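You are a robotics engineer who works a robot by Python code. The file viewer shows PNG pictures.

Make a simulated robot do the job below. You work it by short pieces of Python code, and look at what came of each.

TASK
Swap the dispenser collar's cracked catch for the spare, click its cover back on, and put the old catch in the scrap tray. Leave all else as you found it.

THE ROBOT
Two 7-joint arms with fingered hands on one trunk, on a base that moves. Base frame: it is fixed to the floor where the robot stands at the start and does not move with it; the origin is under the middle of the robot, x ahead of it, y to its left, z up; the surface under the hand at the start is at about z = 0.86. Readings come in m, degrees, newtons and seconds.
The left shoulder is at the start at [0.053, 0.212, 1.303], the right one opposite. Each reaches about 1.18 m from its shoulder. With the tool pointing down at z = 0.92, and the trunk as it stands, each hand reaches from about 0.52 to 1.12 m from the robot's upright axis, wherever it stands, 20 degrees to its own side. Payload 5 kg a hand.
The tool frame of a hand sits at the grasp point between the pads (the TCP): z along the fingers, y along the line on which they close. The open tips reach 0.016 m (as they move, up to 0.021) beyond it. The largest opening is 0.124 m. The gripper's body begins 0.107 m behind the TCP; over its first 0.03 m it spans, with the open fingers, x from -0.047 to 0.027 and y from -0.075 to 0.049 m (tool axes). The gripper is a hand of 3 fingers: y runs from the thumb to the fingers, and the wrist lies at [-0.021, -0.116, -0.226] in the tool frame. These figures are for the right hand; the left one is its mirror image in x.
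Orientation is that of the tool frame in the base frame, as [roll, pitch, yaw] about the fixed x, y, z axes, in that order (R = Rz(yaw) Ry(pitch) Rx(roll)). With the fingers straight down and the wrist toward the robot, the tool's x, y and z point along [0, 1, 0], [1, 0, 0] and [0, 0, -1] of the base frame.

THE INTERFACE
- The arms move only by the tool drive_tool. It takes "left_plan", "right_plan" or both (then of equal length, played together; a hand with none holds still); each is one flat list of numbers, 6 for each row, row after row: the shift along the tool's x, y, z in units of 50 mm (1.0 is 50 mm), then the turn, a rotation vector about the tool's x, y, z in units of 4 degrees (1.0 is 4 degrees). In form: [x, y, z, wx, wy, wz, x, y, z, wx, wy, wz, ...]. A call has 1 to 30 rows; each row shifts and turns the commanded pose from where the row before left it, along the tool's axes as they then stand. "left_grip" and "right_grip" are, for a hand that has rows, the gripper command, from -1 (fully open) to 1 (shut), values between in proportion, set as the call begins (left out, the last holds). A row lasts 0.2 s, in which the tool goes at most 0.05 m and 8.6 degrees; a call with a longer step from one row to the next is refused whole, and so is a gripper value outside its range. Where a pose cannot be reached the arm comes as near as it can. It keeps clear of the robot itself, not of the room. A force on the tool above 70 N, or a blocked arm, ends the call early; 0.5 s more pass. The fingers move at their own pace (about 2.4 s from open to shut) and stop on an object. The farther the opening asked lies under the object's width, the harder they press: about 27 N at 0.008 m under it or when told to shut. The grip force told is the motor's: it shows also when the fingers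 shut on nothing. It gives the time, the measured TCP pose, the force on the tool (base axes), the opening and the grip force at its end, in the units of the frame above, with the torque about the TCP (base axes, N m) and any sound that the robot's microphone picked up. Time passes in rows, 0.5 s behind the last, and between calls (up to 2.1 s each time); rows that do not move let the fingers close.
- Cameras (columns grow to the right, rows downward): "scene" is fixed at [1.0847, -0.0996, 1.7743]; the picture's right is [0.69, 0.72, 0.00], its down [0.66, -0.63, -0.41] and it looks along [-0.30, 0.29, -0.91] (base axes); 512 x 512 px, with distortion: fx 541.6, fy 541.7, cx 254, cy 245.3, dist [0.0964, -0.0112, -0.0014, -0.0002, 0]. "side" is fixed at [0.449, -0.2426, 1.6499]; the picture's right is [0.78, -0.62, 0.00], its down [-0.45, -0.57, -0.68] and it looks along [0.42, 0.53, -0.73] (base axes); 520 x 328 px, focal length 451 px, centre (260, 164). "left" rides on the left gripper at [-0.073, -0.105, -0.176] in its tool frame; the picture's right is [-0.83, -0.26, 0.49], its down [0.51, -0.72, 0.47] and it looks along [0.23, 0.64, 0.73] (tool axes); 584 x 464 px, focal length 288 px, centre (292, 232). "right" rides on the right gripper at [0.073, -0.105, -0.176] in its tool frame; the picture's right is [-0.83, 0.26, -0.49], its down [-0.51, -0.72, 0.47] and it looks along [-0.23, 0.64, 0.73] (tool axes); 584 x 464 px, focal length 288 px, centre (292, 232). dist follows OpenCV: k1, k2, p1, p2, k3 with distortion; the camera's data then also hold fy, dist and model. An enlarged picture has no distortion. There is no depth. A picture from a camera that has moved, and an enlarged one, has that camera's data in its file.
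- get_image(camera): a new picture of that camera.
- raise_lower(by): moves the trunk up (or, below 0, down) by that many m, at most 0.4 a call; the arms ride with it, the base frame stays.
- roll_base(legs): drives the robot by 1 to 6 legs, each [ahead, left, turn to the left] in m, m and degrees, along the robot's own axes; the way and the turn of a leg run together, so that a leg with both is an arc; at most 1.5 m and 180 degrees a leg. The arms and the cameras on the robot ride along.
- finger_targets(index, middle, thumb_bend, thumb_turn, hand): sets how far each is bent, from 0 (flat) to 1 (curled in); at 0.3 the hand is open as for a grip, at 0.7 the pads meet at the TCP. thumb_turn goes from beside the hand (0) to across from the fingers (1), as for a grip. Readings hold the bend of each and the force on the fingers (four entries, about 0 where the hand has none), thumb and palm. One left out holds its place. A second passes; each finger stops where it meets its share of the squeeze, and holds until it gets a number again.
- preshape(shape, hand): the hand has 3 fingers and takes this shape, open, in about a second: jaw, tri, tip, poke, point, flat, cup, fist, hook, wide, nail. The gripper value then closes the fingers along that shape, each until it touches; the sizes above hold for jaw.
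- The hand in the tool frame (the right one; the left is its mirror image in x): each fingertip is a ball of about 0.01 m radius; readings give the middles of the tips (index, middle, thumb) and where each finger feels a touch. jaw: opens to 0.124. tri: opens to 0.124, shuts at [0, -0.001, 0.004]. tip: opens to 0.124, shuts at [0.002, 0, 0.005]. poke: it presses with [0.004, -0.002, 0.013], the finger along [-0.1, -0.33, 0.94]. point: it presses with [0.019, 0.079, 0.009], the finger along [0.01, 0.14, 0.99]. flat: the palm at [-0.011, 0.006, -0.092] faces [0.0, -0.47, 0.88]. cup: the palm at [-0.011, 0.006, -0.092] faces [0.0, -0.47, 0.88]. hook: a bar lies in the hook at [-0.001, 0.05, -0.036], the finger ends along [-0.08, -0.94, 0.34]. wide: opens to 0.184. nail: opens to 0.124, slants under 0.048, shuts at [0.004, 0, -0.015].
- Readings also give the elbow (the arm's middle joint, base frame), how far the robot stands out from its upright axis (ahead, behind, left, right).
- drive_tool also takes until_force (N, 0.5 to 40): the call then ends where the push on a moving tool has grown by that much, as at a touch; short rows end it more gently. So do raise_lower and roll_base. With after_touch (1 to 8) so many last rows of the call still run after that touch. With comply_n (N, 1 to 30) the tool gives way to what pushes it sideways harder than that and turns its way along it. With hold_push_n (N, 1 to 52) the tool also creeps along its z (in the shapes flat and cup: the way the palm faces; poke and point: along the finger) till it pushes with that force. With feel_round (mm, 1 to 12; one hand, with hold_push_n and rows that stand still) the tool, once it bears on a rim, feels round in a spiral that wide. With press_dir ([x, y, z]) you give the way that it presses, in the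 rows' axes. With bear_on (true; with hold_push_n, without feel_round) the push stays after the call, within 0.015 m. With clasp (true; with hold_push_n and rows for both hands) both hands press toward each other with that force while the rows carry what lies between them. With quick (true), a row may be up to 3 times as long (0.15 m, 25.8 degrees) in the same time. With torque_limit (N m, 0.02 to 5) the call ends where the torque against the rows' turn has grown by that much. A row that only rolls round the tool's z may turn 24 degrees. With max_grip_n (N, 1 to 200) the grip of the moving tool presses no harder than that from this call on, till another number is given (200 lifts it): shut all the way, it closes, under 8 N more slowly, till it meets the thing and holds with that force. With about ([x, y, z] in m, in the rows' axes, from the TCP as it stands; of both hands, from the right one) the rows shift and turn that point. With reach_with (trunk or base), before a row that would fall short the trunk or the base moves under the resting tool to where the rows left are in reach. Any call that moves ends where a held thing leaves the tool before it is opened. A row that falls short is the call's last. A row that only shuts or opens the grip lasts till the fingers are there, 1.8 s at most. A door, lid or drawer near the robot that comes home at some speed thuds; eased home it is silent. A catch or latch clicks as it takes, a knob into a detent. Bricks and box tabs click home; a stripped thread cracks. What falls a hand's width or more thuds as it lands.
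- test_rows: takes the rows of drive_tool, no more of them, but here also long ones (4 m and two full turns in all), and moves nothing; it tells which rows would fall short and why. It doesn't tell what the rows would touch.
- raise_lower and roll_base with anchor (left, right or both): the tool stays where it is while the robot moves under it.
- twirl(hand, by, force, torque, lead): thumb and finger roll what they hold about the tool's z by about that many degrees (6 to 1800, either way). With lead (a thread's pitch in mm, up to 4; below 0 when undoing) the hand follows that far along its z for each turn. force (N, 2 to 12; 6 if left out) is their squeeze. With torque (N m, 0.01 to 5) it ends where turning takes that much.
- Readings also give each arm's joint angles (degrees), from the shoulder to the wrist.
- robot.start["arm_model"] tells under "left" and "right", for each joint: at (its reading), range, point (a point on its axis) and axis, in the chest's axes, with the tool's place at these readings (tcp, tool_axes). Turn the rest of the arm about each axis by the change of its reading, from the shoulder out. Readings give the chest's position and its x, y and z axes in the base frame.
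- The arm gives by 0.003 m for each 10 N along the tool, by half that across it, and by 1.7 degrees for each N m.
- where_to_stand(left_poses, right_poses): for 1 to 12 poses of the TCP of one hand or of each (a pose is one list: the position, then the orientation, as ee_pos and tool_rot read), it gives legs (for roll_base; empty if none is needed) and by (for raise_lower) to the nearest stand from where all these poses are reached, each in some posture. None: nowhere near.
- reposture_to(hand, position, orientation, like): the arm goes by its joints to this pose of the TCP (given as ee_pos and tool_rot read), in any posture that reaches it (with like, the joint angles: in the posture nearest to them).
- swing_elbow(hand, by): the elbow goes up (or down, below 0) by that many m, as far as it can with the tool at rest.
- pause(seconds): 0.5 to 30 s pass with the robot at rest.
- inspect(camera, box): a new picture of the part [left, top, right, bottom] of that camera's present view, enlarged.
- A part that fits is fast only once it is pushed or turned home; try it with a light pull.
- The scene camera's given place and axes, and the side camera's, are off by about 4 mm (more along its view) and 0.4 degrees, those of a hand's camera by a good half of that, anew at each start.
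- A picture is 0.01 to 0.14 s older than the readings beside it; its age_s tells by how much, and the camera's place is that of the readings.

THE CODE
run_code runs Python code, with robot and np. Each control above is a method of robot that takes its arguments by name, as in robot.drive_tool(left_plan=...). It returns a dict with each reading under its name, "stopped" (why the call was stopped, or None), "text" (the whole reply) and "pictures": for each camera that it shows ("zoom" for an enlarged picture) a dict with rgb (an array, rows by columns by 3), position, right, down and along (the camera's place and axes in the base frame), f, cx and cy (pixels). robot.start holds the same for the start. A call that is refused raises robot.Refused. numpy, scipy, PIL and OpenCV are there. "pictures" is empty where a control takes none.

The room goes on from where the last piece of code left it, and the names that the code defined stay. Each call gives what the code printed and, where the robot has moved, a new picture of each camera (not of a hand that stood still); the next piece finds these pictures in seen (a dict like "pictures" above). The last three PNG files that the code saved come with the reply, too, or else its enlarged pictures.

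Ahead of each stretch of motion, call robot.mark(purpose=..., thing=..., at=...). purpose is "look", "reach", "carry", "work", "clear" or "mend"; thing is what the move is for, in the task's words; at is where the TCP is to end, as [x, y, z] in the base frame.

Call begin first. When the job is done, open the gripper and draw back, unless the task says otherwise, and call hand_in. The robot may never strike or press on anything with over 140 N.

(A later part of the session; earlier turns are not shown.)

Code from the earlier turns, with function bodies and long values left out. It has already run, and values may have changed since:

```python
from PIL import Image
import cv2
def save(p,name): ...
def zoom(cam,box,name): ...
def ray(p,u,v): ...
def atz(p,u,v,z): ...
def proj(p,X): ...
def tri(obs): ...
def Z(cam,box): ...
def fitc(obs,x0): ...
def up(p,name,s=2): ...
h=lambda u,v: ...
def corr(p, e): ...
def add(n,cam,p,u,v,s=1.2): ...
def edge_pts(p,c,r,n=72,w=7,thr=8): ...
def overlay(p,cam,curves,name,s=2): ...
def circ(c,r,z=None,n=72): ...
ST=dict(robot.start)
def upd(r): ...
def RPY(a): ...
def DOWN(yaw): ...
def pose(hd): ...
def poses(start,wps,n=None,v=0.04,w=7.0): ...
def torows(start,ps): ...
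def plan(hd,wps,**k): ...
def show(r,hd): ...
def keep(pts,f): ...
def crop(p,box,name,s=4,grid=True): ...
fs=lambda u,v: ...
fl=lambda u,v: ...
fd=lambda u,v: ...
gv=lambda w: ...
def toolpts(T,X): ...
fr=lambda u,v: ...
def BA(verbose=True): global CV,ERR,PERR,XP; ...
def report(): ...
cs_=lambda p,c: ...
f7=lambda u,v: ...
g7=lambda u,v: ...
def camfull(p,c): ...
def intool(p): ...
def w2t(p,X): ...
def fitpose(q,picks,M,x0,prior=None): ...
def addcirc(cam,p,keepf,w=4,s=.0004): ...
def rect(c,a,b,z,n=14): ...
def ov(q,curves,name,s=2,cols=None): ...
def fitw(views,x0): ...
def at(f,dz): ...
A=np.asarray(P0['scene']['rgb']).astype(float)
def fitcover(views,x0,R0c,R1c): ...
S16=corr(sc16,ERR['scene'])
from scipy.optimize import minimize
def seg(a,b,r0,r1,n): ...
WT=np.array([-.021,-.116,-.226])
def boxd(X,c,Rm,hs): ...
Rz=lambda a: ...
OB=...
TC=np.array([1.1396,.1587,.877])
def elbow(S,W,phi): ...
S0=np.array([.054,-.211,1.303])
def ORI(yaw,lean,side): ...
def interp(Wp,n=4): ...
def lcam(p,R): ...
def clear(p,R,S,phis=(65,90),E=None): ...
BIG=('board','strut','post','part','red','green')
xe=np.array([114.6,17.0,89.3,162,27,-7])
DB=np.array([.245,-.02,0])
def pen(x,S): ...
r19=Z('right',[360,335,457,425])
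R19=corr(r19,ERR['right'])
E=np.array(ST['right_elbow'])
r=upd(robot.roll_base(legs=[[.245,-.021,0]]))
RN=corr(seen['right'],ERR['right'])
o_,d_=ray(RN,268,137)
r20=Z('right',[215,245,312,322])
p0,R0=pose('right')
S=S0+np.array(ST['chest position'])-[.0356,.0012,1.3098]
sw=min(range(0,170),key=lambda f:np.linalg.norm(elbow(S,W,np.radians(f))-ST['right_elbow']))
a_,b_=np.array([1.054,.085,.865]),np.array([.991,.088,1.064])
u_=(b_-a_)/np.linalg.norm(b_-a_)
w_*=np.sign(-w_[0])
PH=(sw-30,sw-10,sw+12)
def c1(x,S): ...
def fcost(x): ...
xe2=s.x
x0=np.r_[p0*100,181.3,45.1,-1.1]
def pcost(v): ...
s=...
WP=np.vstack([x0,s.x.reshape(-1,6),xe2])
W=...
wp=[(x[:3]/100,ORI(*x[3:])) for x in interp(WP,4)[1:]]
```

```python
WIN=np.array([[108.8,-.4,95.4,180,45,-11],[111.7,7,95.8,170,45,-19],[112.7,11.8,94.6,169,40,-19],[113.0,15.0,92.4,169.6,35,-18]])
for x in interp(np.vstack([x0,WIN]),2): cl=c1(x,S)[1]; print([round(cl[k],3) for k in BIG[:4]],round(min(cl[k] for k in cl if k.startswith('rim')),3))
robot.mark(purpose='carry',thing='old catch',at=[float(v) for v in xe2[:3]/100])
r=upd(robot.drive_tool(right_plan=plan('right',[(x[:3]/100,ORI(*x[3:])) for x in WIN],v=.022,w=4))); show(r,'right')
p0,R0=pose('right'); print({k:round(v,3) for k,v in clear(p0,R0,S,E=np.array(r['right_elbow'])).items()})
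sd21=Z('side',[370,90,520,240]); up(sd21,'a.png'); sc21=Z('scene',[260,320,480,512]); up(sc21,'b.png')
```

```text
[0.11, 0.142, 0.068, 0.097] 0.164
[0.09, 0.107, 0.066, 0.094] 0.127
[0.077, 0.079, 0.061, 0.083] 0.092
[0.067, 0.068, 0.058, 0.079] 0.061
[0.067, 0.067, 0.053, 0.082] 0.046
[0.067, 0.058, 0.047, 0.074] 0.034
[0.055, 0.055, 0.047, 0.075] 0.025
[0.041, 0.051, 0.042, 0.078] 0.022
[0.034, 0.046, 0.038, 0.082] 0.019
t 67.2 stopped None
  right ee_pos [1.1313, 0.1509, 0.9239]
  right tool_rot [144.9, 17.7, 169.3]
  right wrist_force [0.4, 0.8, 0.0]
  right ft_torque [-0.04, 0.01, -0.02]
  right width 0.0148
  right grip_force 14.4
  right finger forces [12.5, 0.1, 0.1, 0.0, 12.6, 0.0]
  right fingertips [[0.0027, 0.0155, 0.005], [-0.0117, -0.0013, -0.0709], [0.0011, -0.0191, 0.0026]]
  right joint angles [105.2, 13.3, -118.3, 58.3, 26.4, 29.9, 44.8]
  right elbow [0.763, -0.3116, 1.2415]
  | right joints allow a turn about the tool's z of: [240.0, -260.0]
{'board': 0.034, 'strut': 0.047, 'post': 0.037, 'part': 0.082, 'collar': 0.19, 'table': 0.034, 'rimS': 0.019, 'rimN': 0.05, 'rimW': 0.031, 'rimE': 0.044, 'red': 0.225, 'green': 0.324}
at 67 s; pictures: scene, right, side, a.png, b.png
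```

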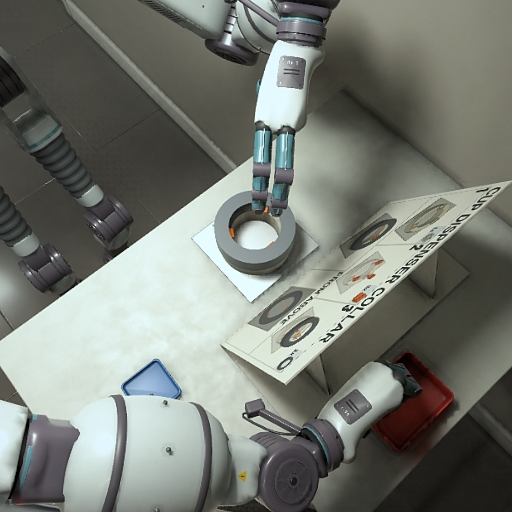

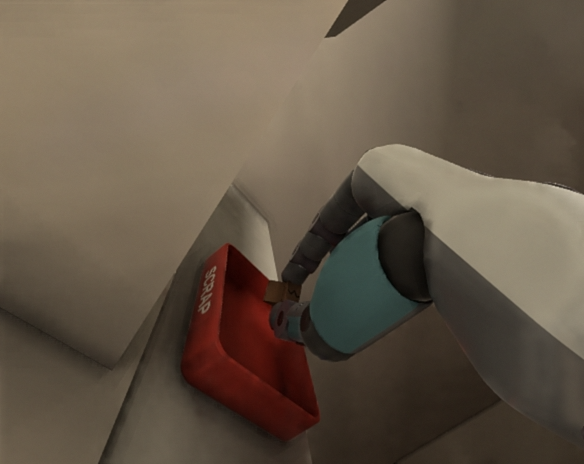

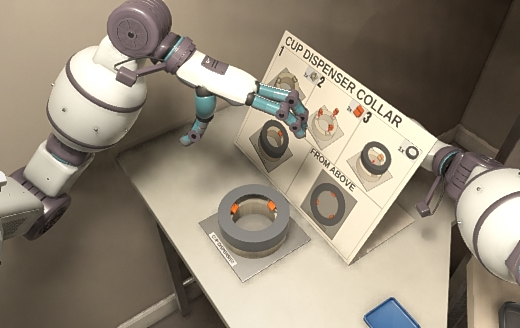

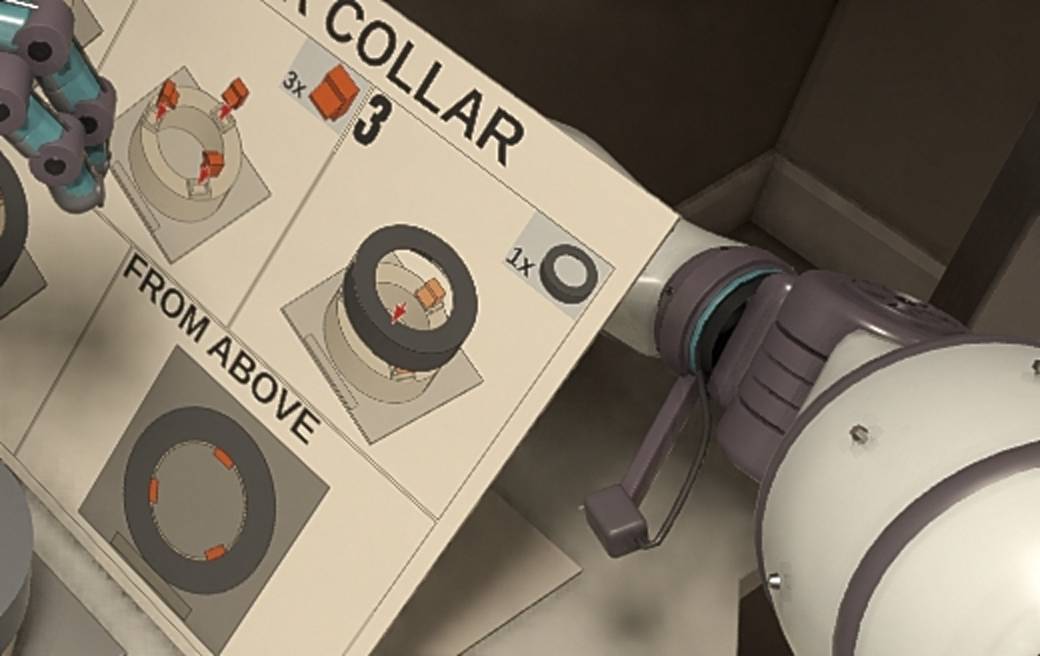

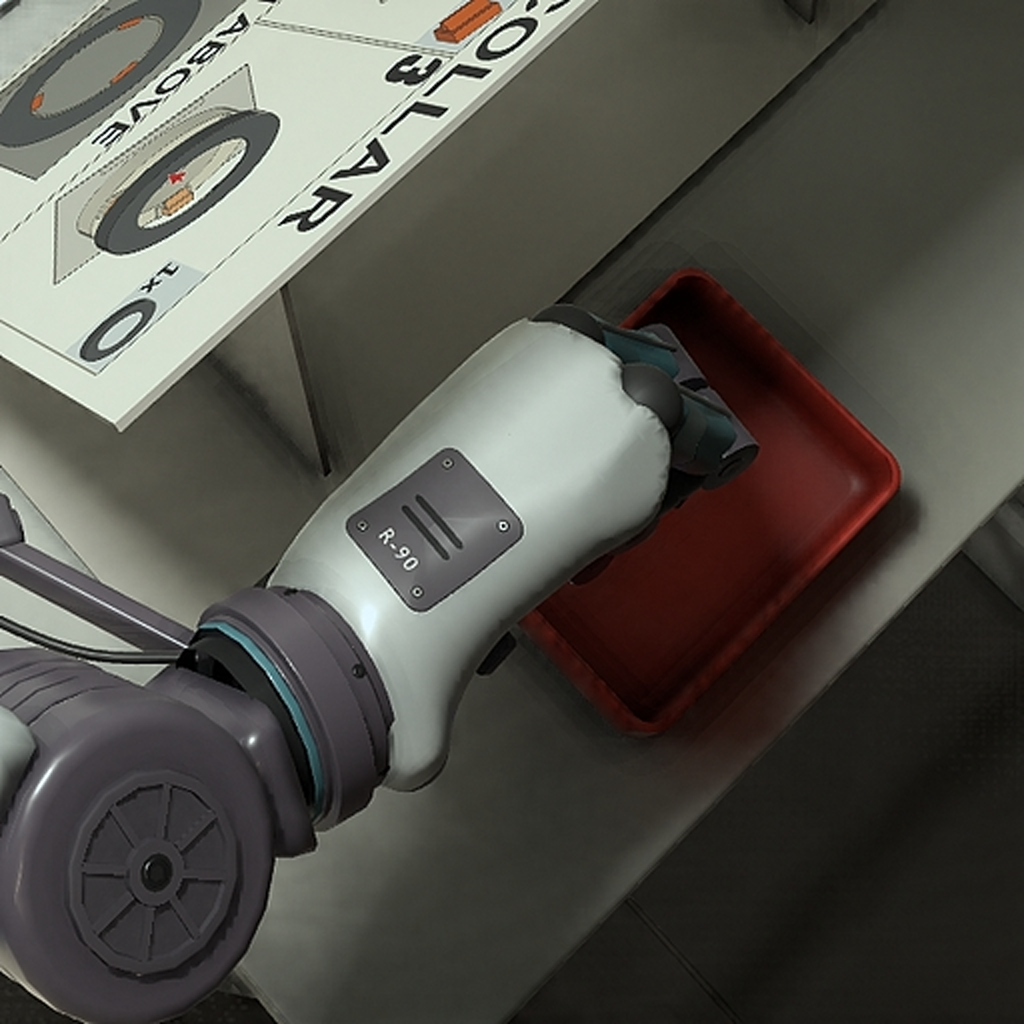

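```python
XE=np.array([113.15,17.4,89.2,171,29,-17])
cl=clear(XE[:3]/100,ORI(*XE[3:]),S,phis=(112,120)); print({k:round(v,3) for k,v in cl.items()})
r=upd(robot.drive_tool(right_plan=plan('right',[(np.array([1.1315,.168,.908]),ORI(170.5,31,-17.3)),(XE[:3]/100,ORI(*XE[3:]))],n=8),until_force=3)); show(r,'right')
r22=Z('right',[190,215,360,385]); up(r22,'a.png')
```

```text
{'board': 0.03, 'strut': 0.041, 'post': 0.04, 'part': 0.097, 'collar': 0.172, 'table': 0.004, 'rimS': 0.009, 'rimN': 0.012, 'rimW': 0.014, 'rimE': 0.043, 'red': 0.256, 'green': 0.353}
t 69.4 stopped None
  right ee_pos [1.13, 0.1727, 0.8926]
  right tool_rot [150.9, 17.3, 171.5]
  right wrist_force [-0.7, 0.3, -0.6]
  right ft_torque [-0.03, -0.03, -0.02]
  right width 0.0148
  right grip_force 13.8
  right finger forces [12.8, 0.0, 0.0, 0.0, 12.9, 0.0]
  right fingertips [[0.0027, 0.0155, 0.005], [-0.0117, -0.0013, -0.0709], [0.0009, -0.0192, 0.0041]]
  right joint angles [105.8, 8.0, -123.4, 54.0, 24.6, 28.9, 50.0]
  right elbow [0.7703, -0.27, 1.2435]
  | right joints allow a turn about the tool's z of: [220.0, -50.0]
at 69 s; pictures: scene, right, side, a.png
```

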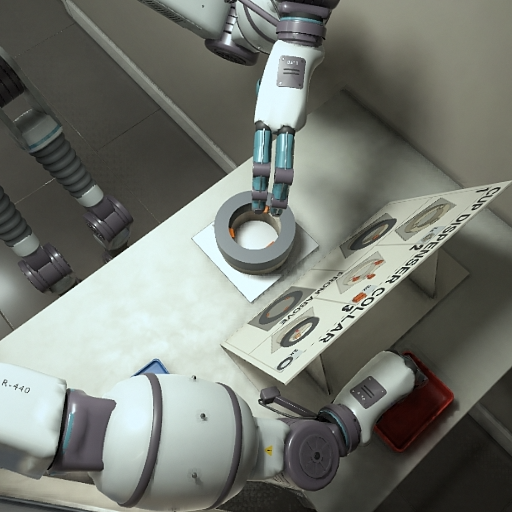

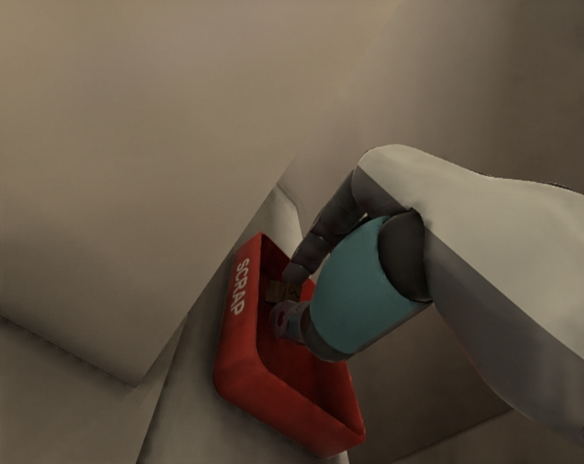

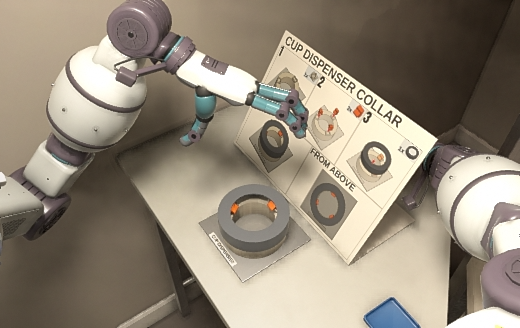

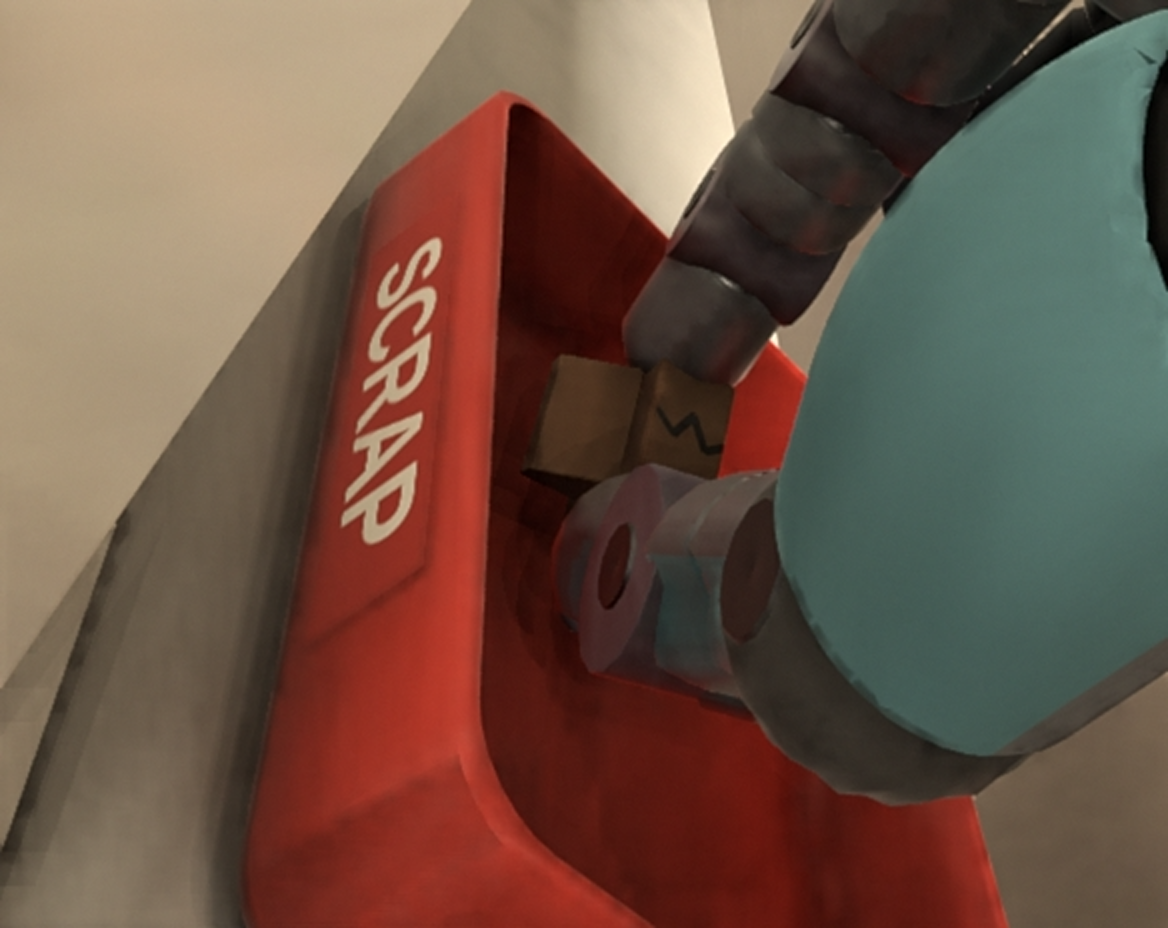

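```python
robot.mark(purpose='clear',thing='old catch',at=[1.073,-.082,.96])
r=upd(robot.drive_tool(right_plan=[0]*6,right_grip=gv(.038))); show(r,'right')
r23=Z('right',[190,215,360,385]); up(r23,'a.png')
```

```text
t 71.1 stopped None
  right ee_pos [1.1295, 0.1738, 0.8951]
  right tool_rot [150.9, 17.3, 171.4]
  right wrist_force [-1.1, 1.5, 5.6]
  right ft_torque [-0.09, -0.01, -0.01]
  right width 0.0387
  right grip_force 0.0
  right finger forces [0.0, 0.1, 0.0, 0.0, 4.6, 0.0]
  right fingertips [[0.0016, 0.0292, 0.0052], [-0.0134, -0.0044, -0.0567], [-0.0003, -0.0289, 0.0031]]
  right joint angles [106.0, 8.0, -123.4, 54.2, 24.6, 28.8, 50.1]
  right elbow [0.7724, -0.2665, 1.2466]
  | right joints allow a turn about the tool's z of: [220.0, -50.0]
at 71 s; pictures: scene, right, side, a.png
```

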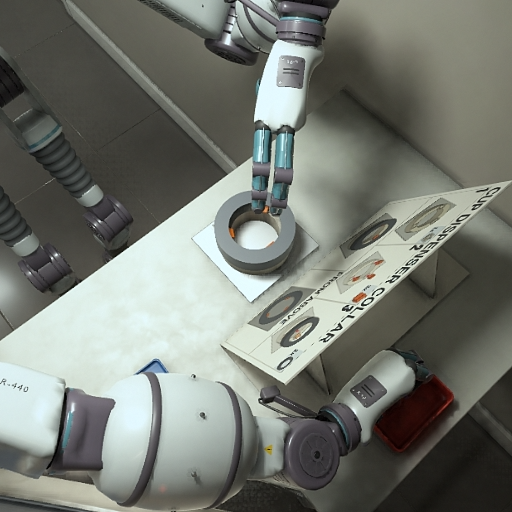

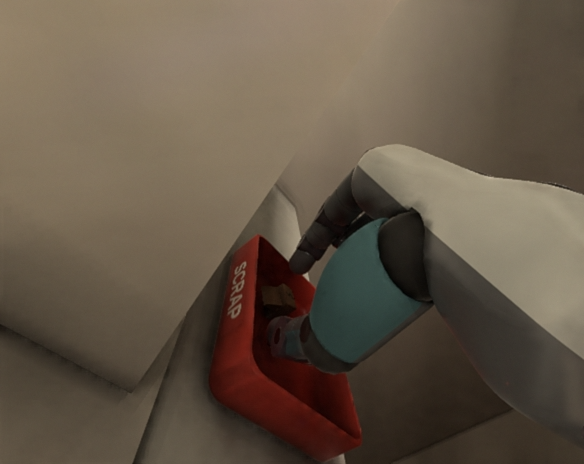

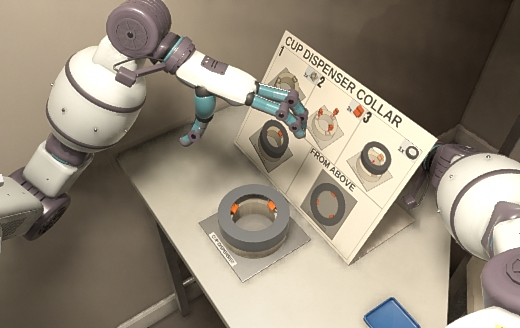

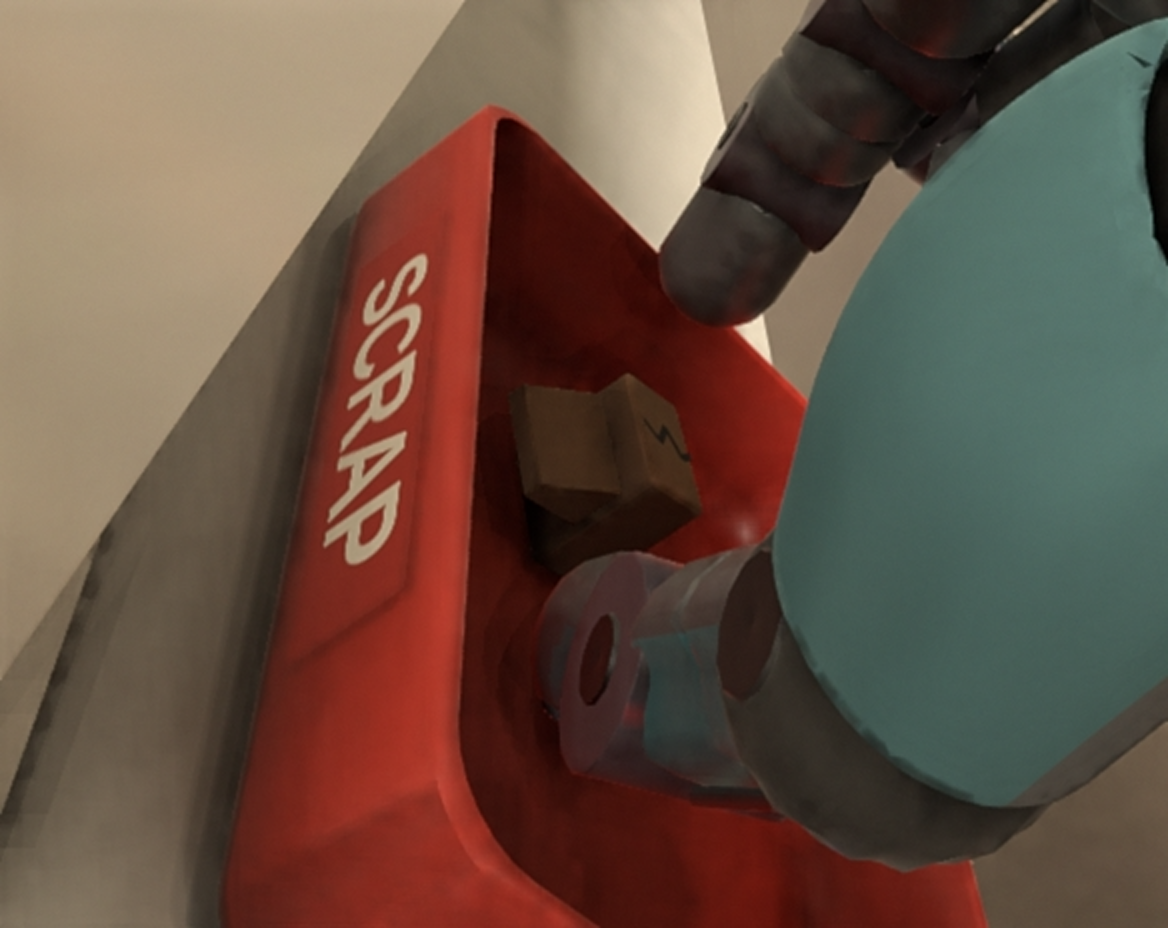

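```python
p0,R0=pose('right')
OUT=[(p0+[0,0,.014],R0),(np.array([1.131,.158,.931]),ORI(169.6,35,-18)),(np.array([1.127,.118,.955]),ORI(169,40,-19)),(np.array([1.117,.07,.964]),ORI(170,45,-19)),(np.array([1.088,-.004,.962]),ORI(180,45,-11)),(np.array([1.07,-.07,.965]),ORI(181,45,-3))]
for p,R in poses((p0,R0),OUT,v=.024,w=4):
    cl=clear(p-[0,0,.003],R,S,phis=(110,122)); print([round(cl[k],3) for k in BIG],round(min(cl[k] for k in cl if k.startswith('rim')),3))
r=upd(robot.drive_tool(right_plan=plan('right',OUT,v=.024,w=4))); show(r,'right')
sc24=Z('scene',[340,340,470,470]); up(sc24,'a.png'); sc25=Z('scene',[185,175,325,315]); 
u=proj(corr(robot.get_image(camera='left')['pictures']['left'],ERR['left']),CV['cover'][:3])[0]
l25=Z('left',[int(u[0]-100),int(u[1]-75),int(u[0]+100),min(464,int(u[1]+85))]); up(l25,'b.png')
B=np.asarray(robot.get_image(camera='scene')['pictures']['scene']['rgb']).astype(float)
Image.fromarray(cv2.resize(np.clip(np.abs(A-B)*3,0,255).astype(np.uint8),None,fx=2,fy=2)).save('c.png')
```

```text
[0.028, 0.042, 0.041, 0.097, 0.249, 0.346] 0.016
[0.028, 0.045, 0.04, 0.093, 0.239, 0.336] 0.024
[0.03, 0.048, 0.037, 0.084, 0.221, 0.319] 0.026
[0.037, 0.053, 0.04, 0.078, 0.203, 0.301] 0.029
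[0.051, 0.056, 0.047, 0.075, 0.182, 0.281] 0.031
[0.065, 0.059, 0.046, 0.074, 0.166, 0.264] 0.037
[0.065, 0.064, 0.051, 0.078, 0.15, 0.247] 0.046
[0.067, 0.068, 0.053, 0.079, 0.139, 0.235] 0.052
[0.066, 0.07, 0.056, 0.077, 0.131, 0.227] 0.062
[0.067, 0.071, 0.059, 0.08, 0.125, 0.22] 0.076
[0.074, 0.078, 0.061, 0.082, 0.12, 0.215] 0.092
[0.082, 0.091, 0.065, 0.091, 0.109, 0.203] 0.111
[0.086, 0.107, 0.068, 0.097, 0.098, 0.191] 0.13
[0.093, 0.122, 0.069, 0.1, 0.089, 0.181] 0.147
[0.097, 0.13, 0.07, 0.101, 0.085, 0.176] 0.156
t 74.6 stopped None
  right ee_pos [1.0692, -0.0698, 0.9631]
  right tool_rot [134.9, 2.7, -179.2]
  right wrist_force [0.3, 0.4, 1.6]
  right ft_torque [-0.01, 0.01, 0.03]
  right width 0.0388
  right grip_force 0.1
  right finger forces [0.0, 0.0, 0.0, 0.0, 0.1, 0.0]
  right fingertips [[0.0016, 0.0292, 0.0052], [-0.0134, -0.0044, -0.0567], [-0.0003, -0.0289, 0.0031]]
  right joint angles [107.0, 29.2, -122.8, 57.6, 22.9, 65.2, 57.1]
  right elbow [0.7237, -0.44, 1.2576]
  | right joints allow a turn about the tool's z of: [250.0, -360.0]
at 75 s; pictures: scene, right, side, a.png, b.png, c.png
```

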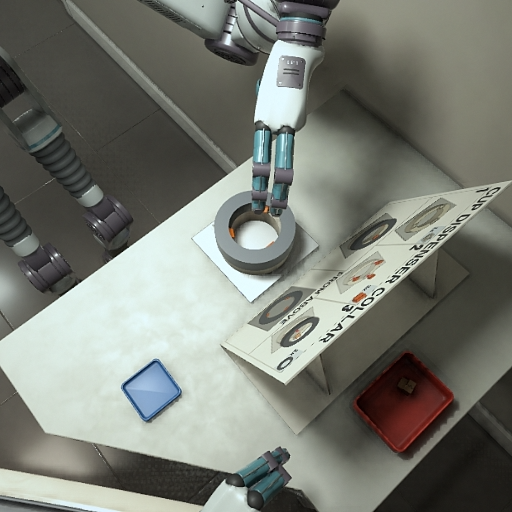

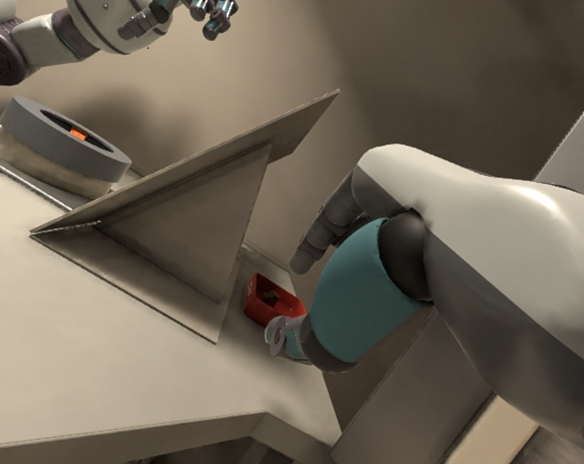

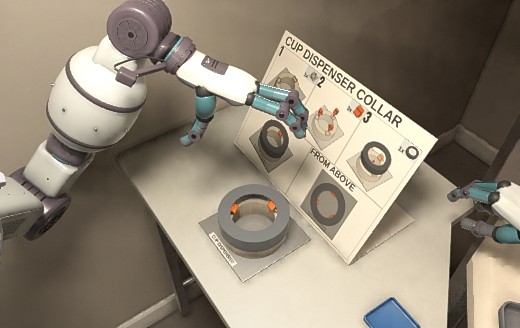

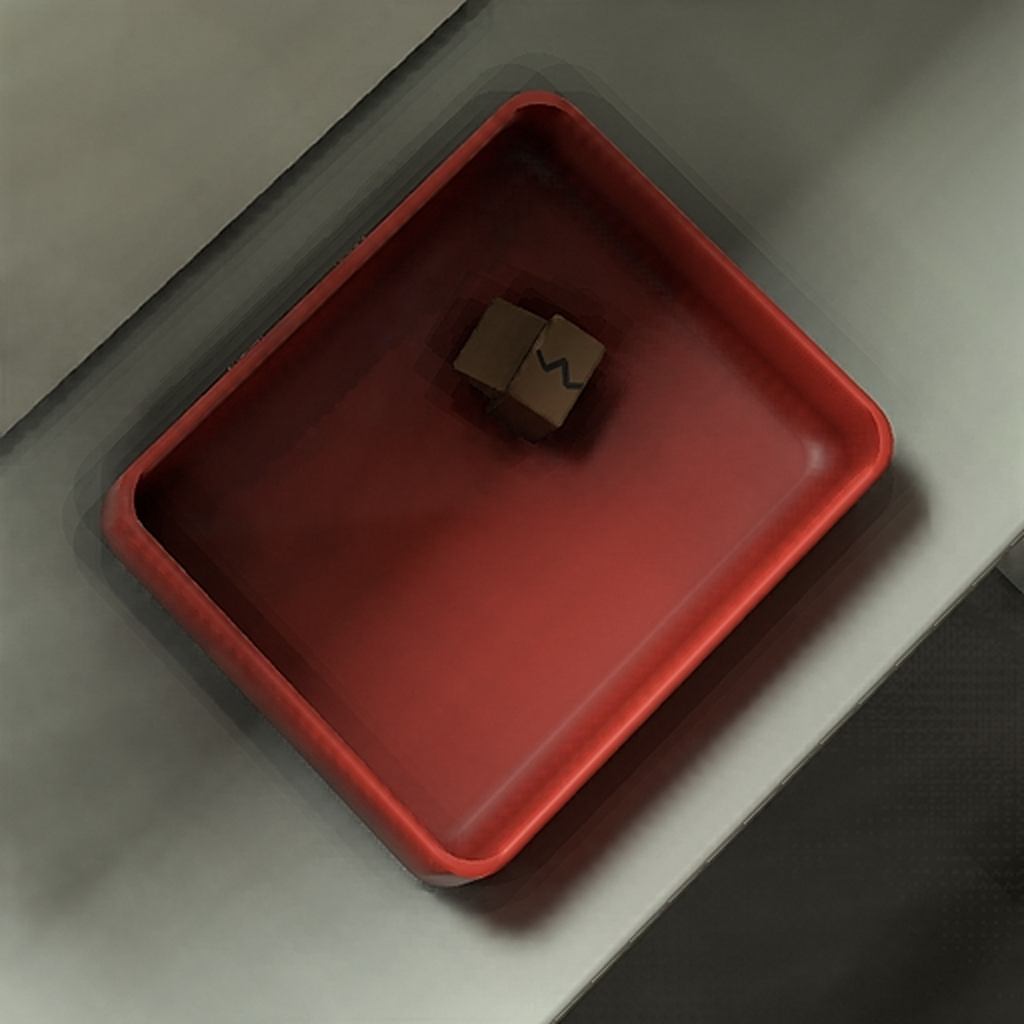

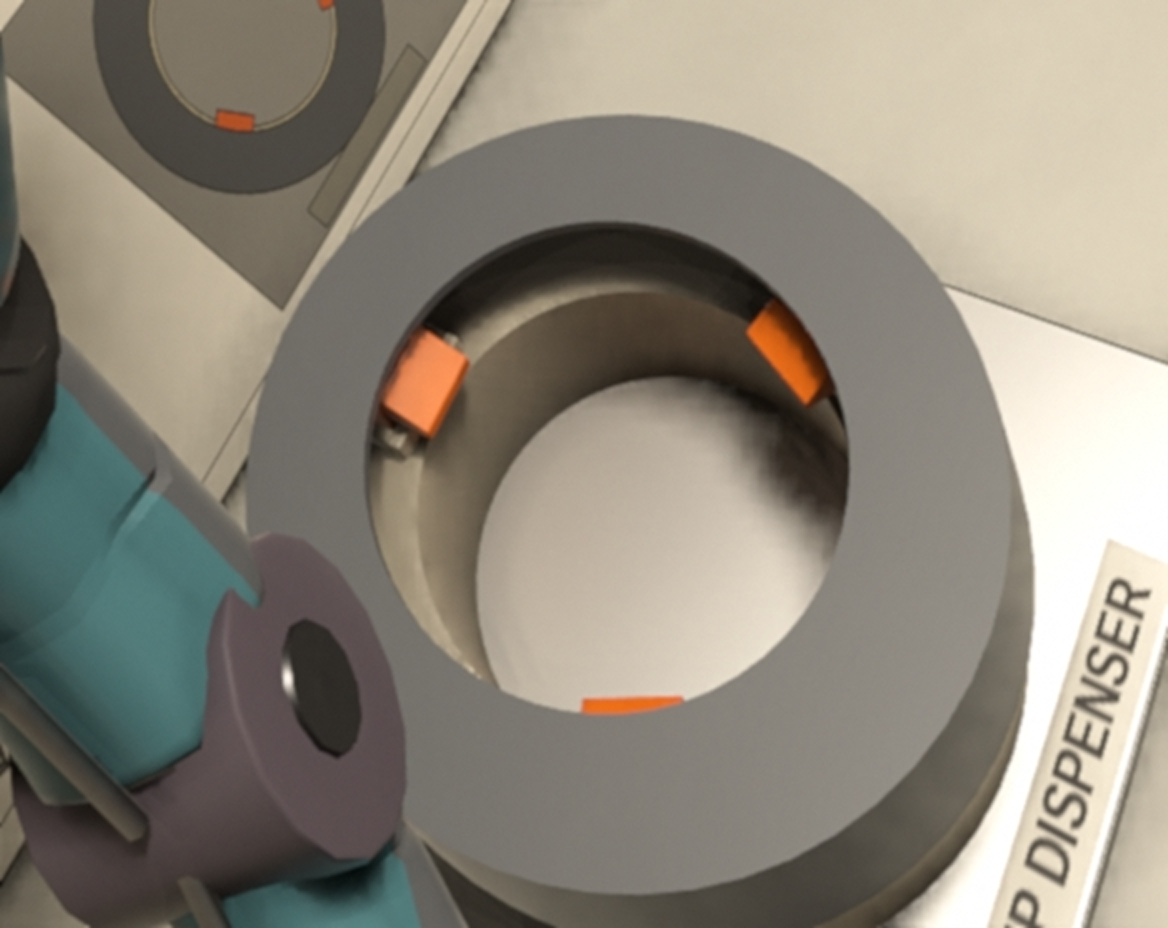

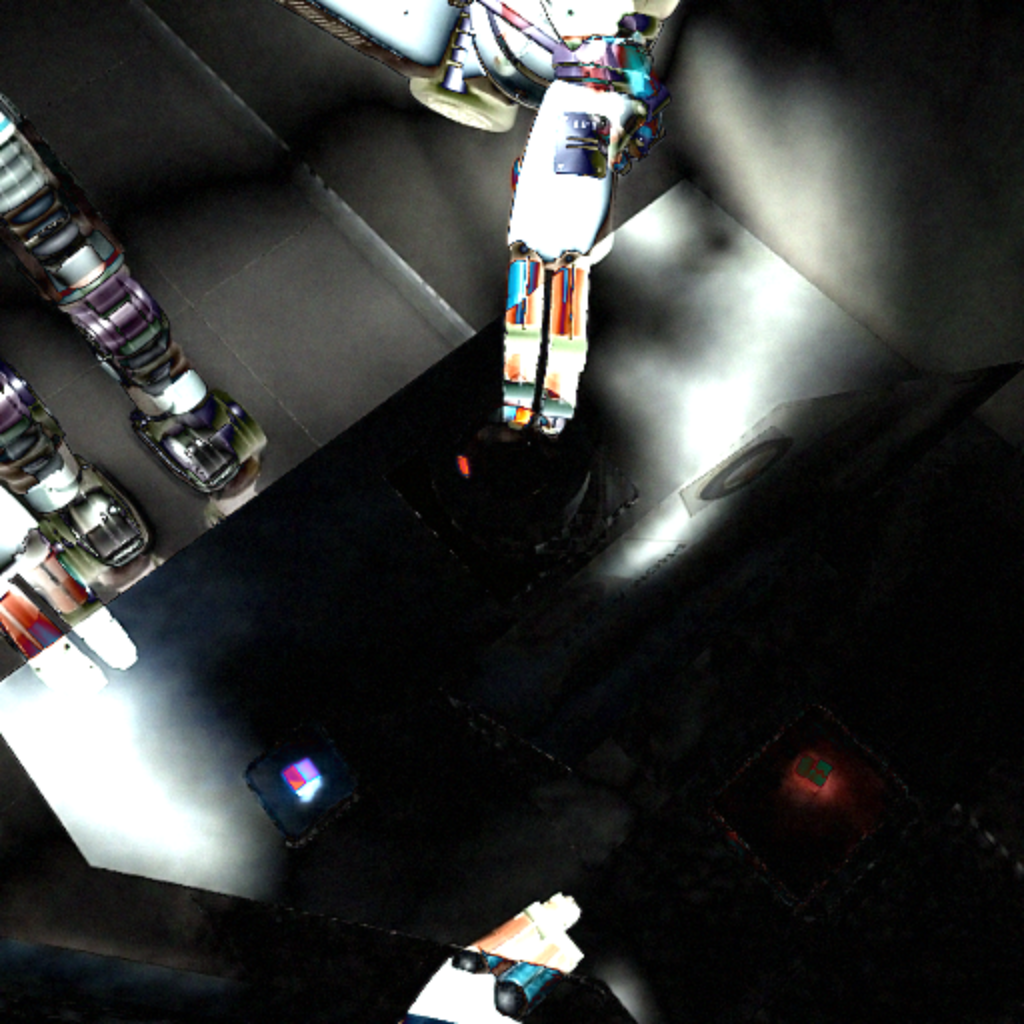

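Request:
hand_in()

```text
Handed in.
```

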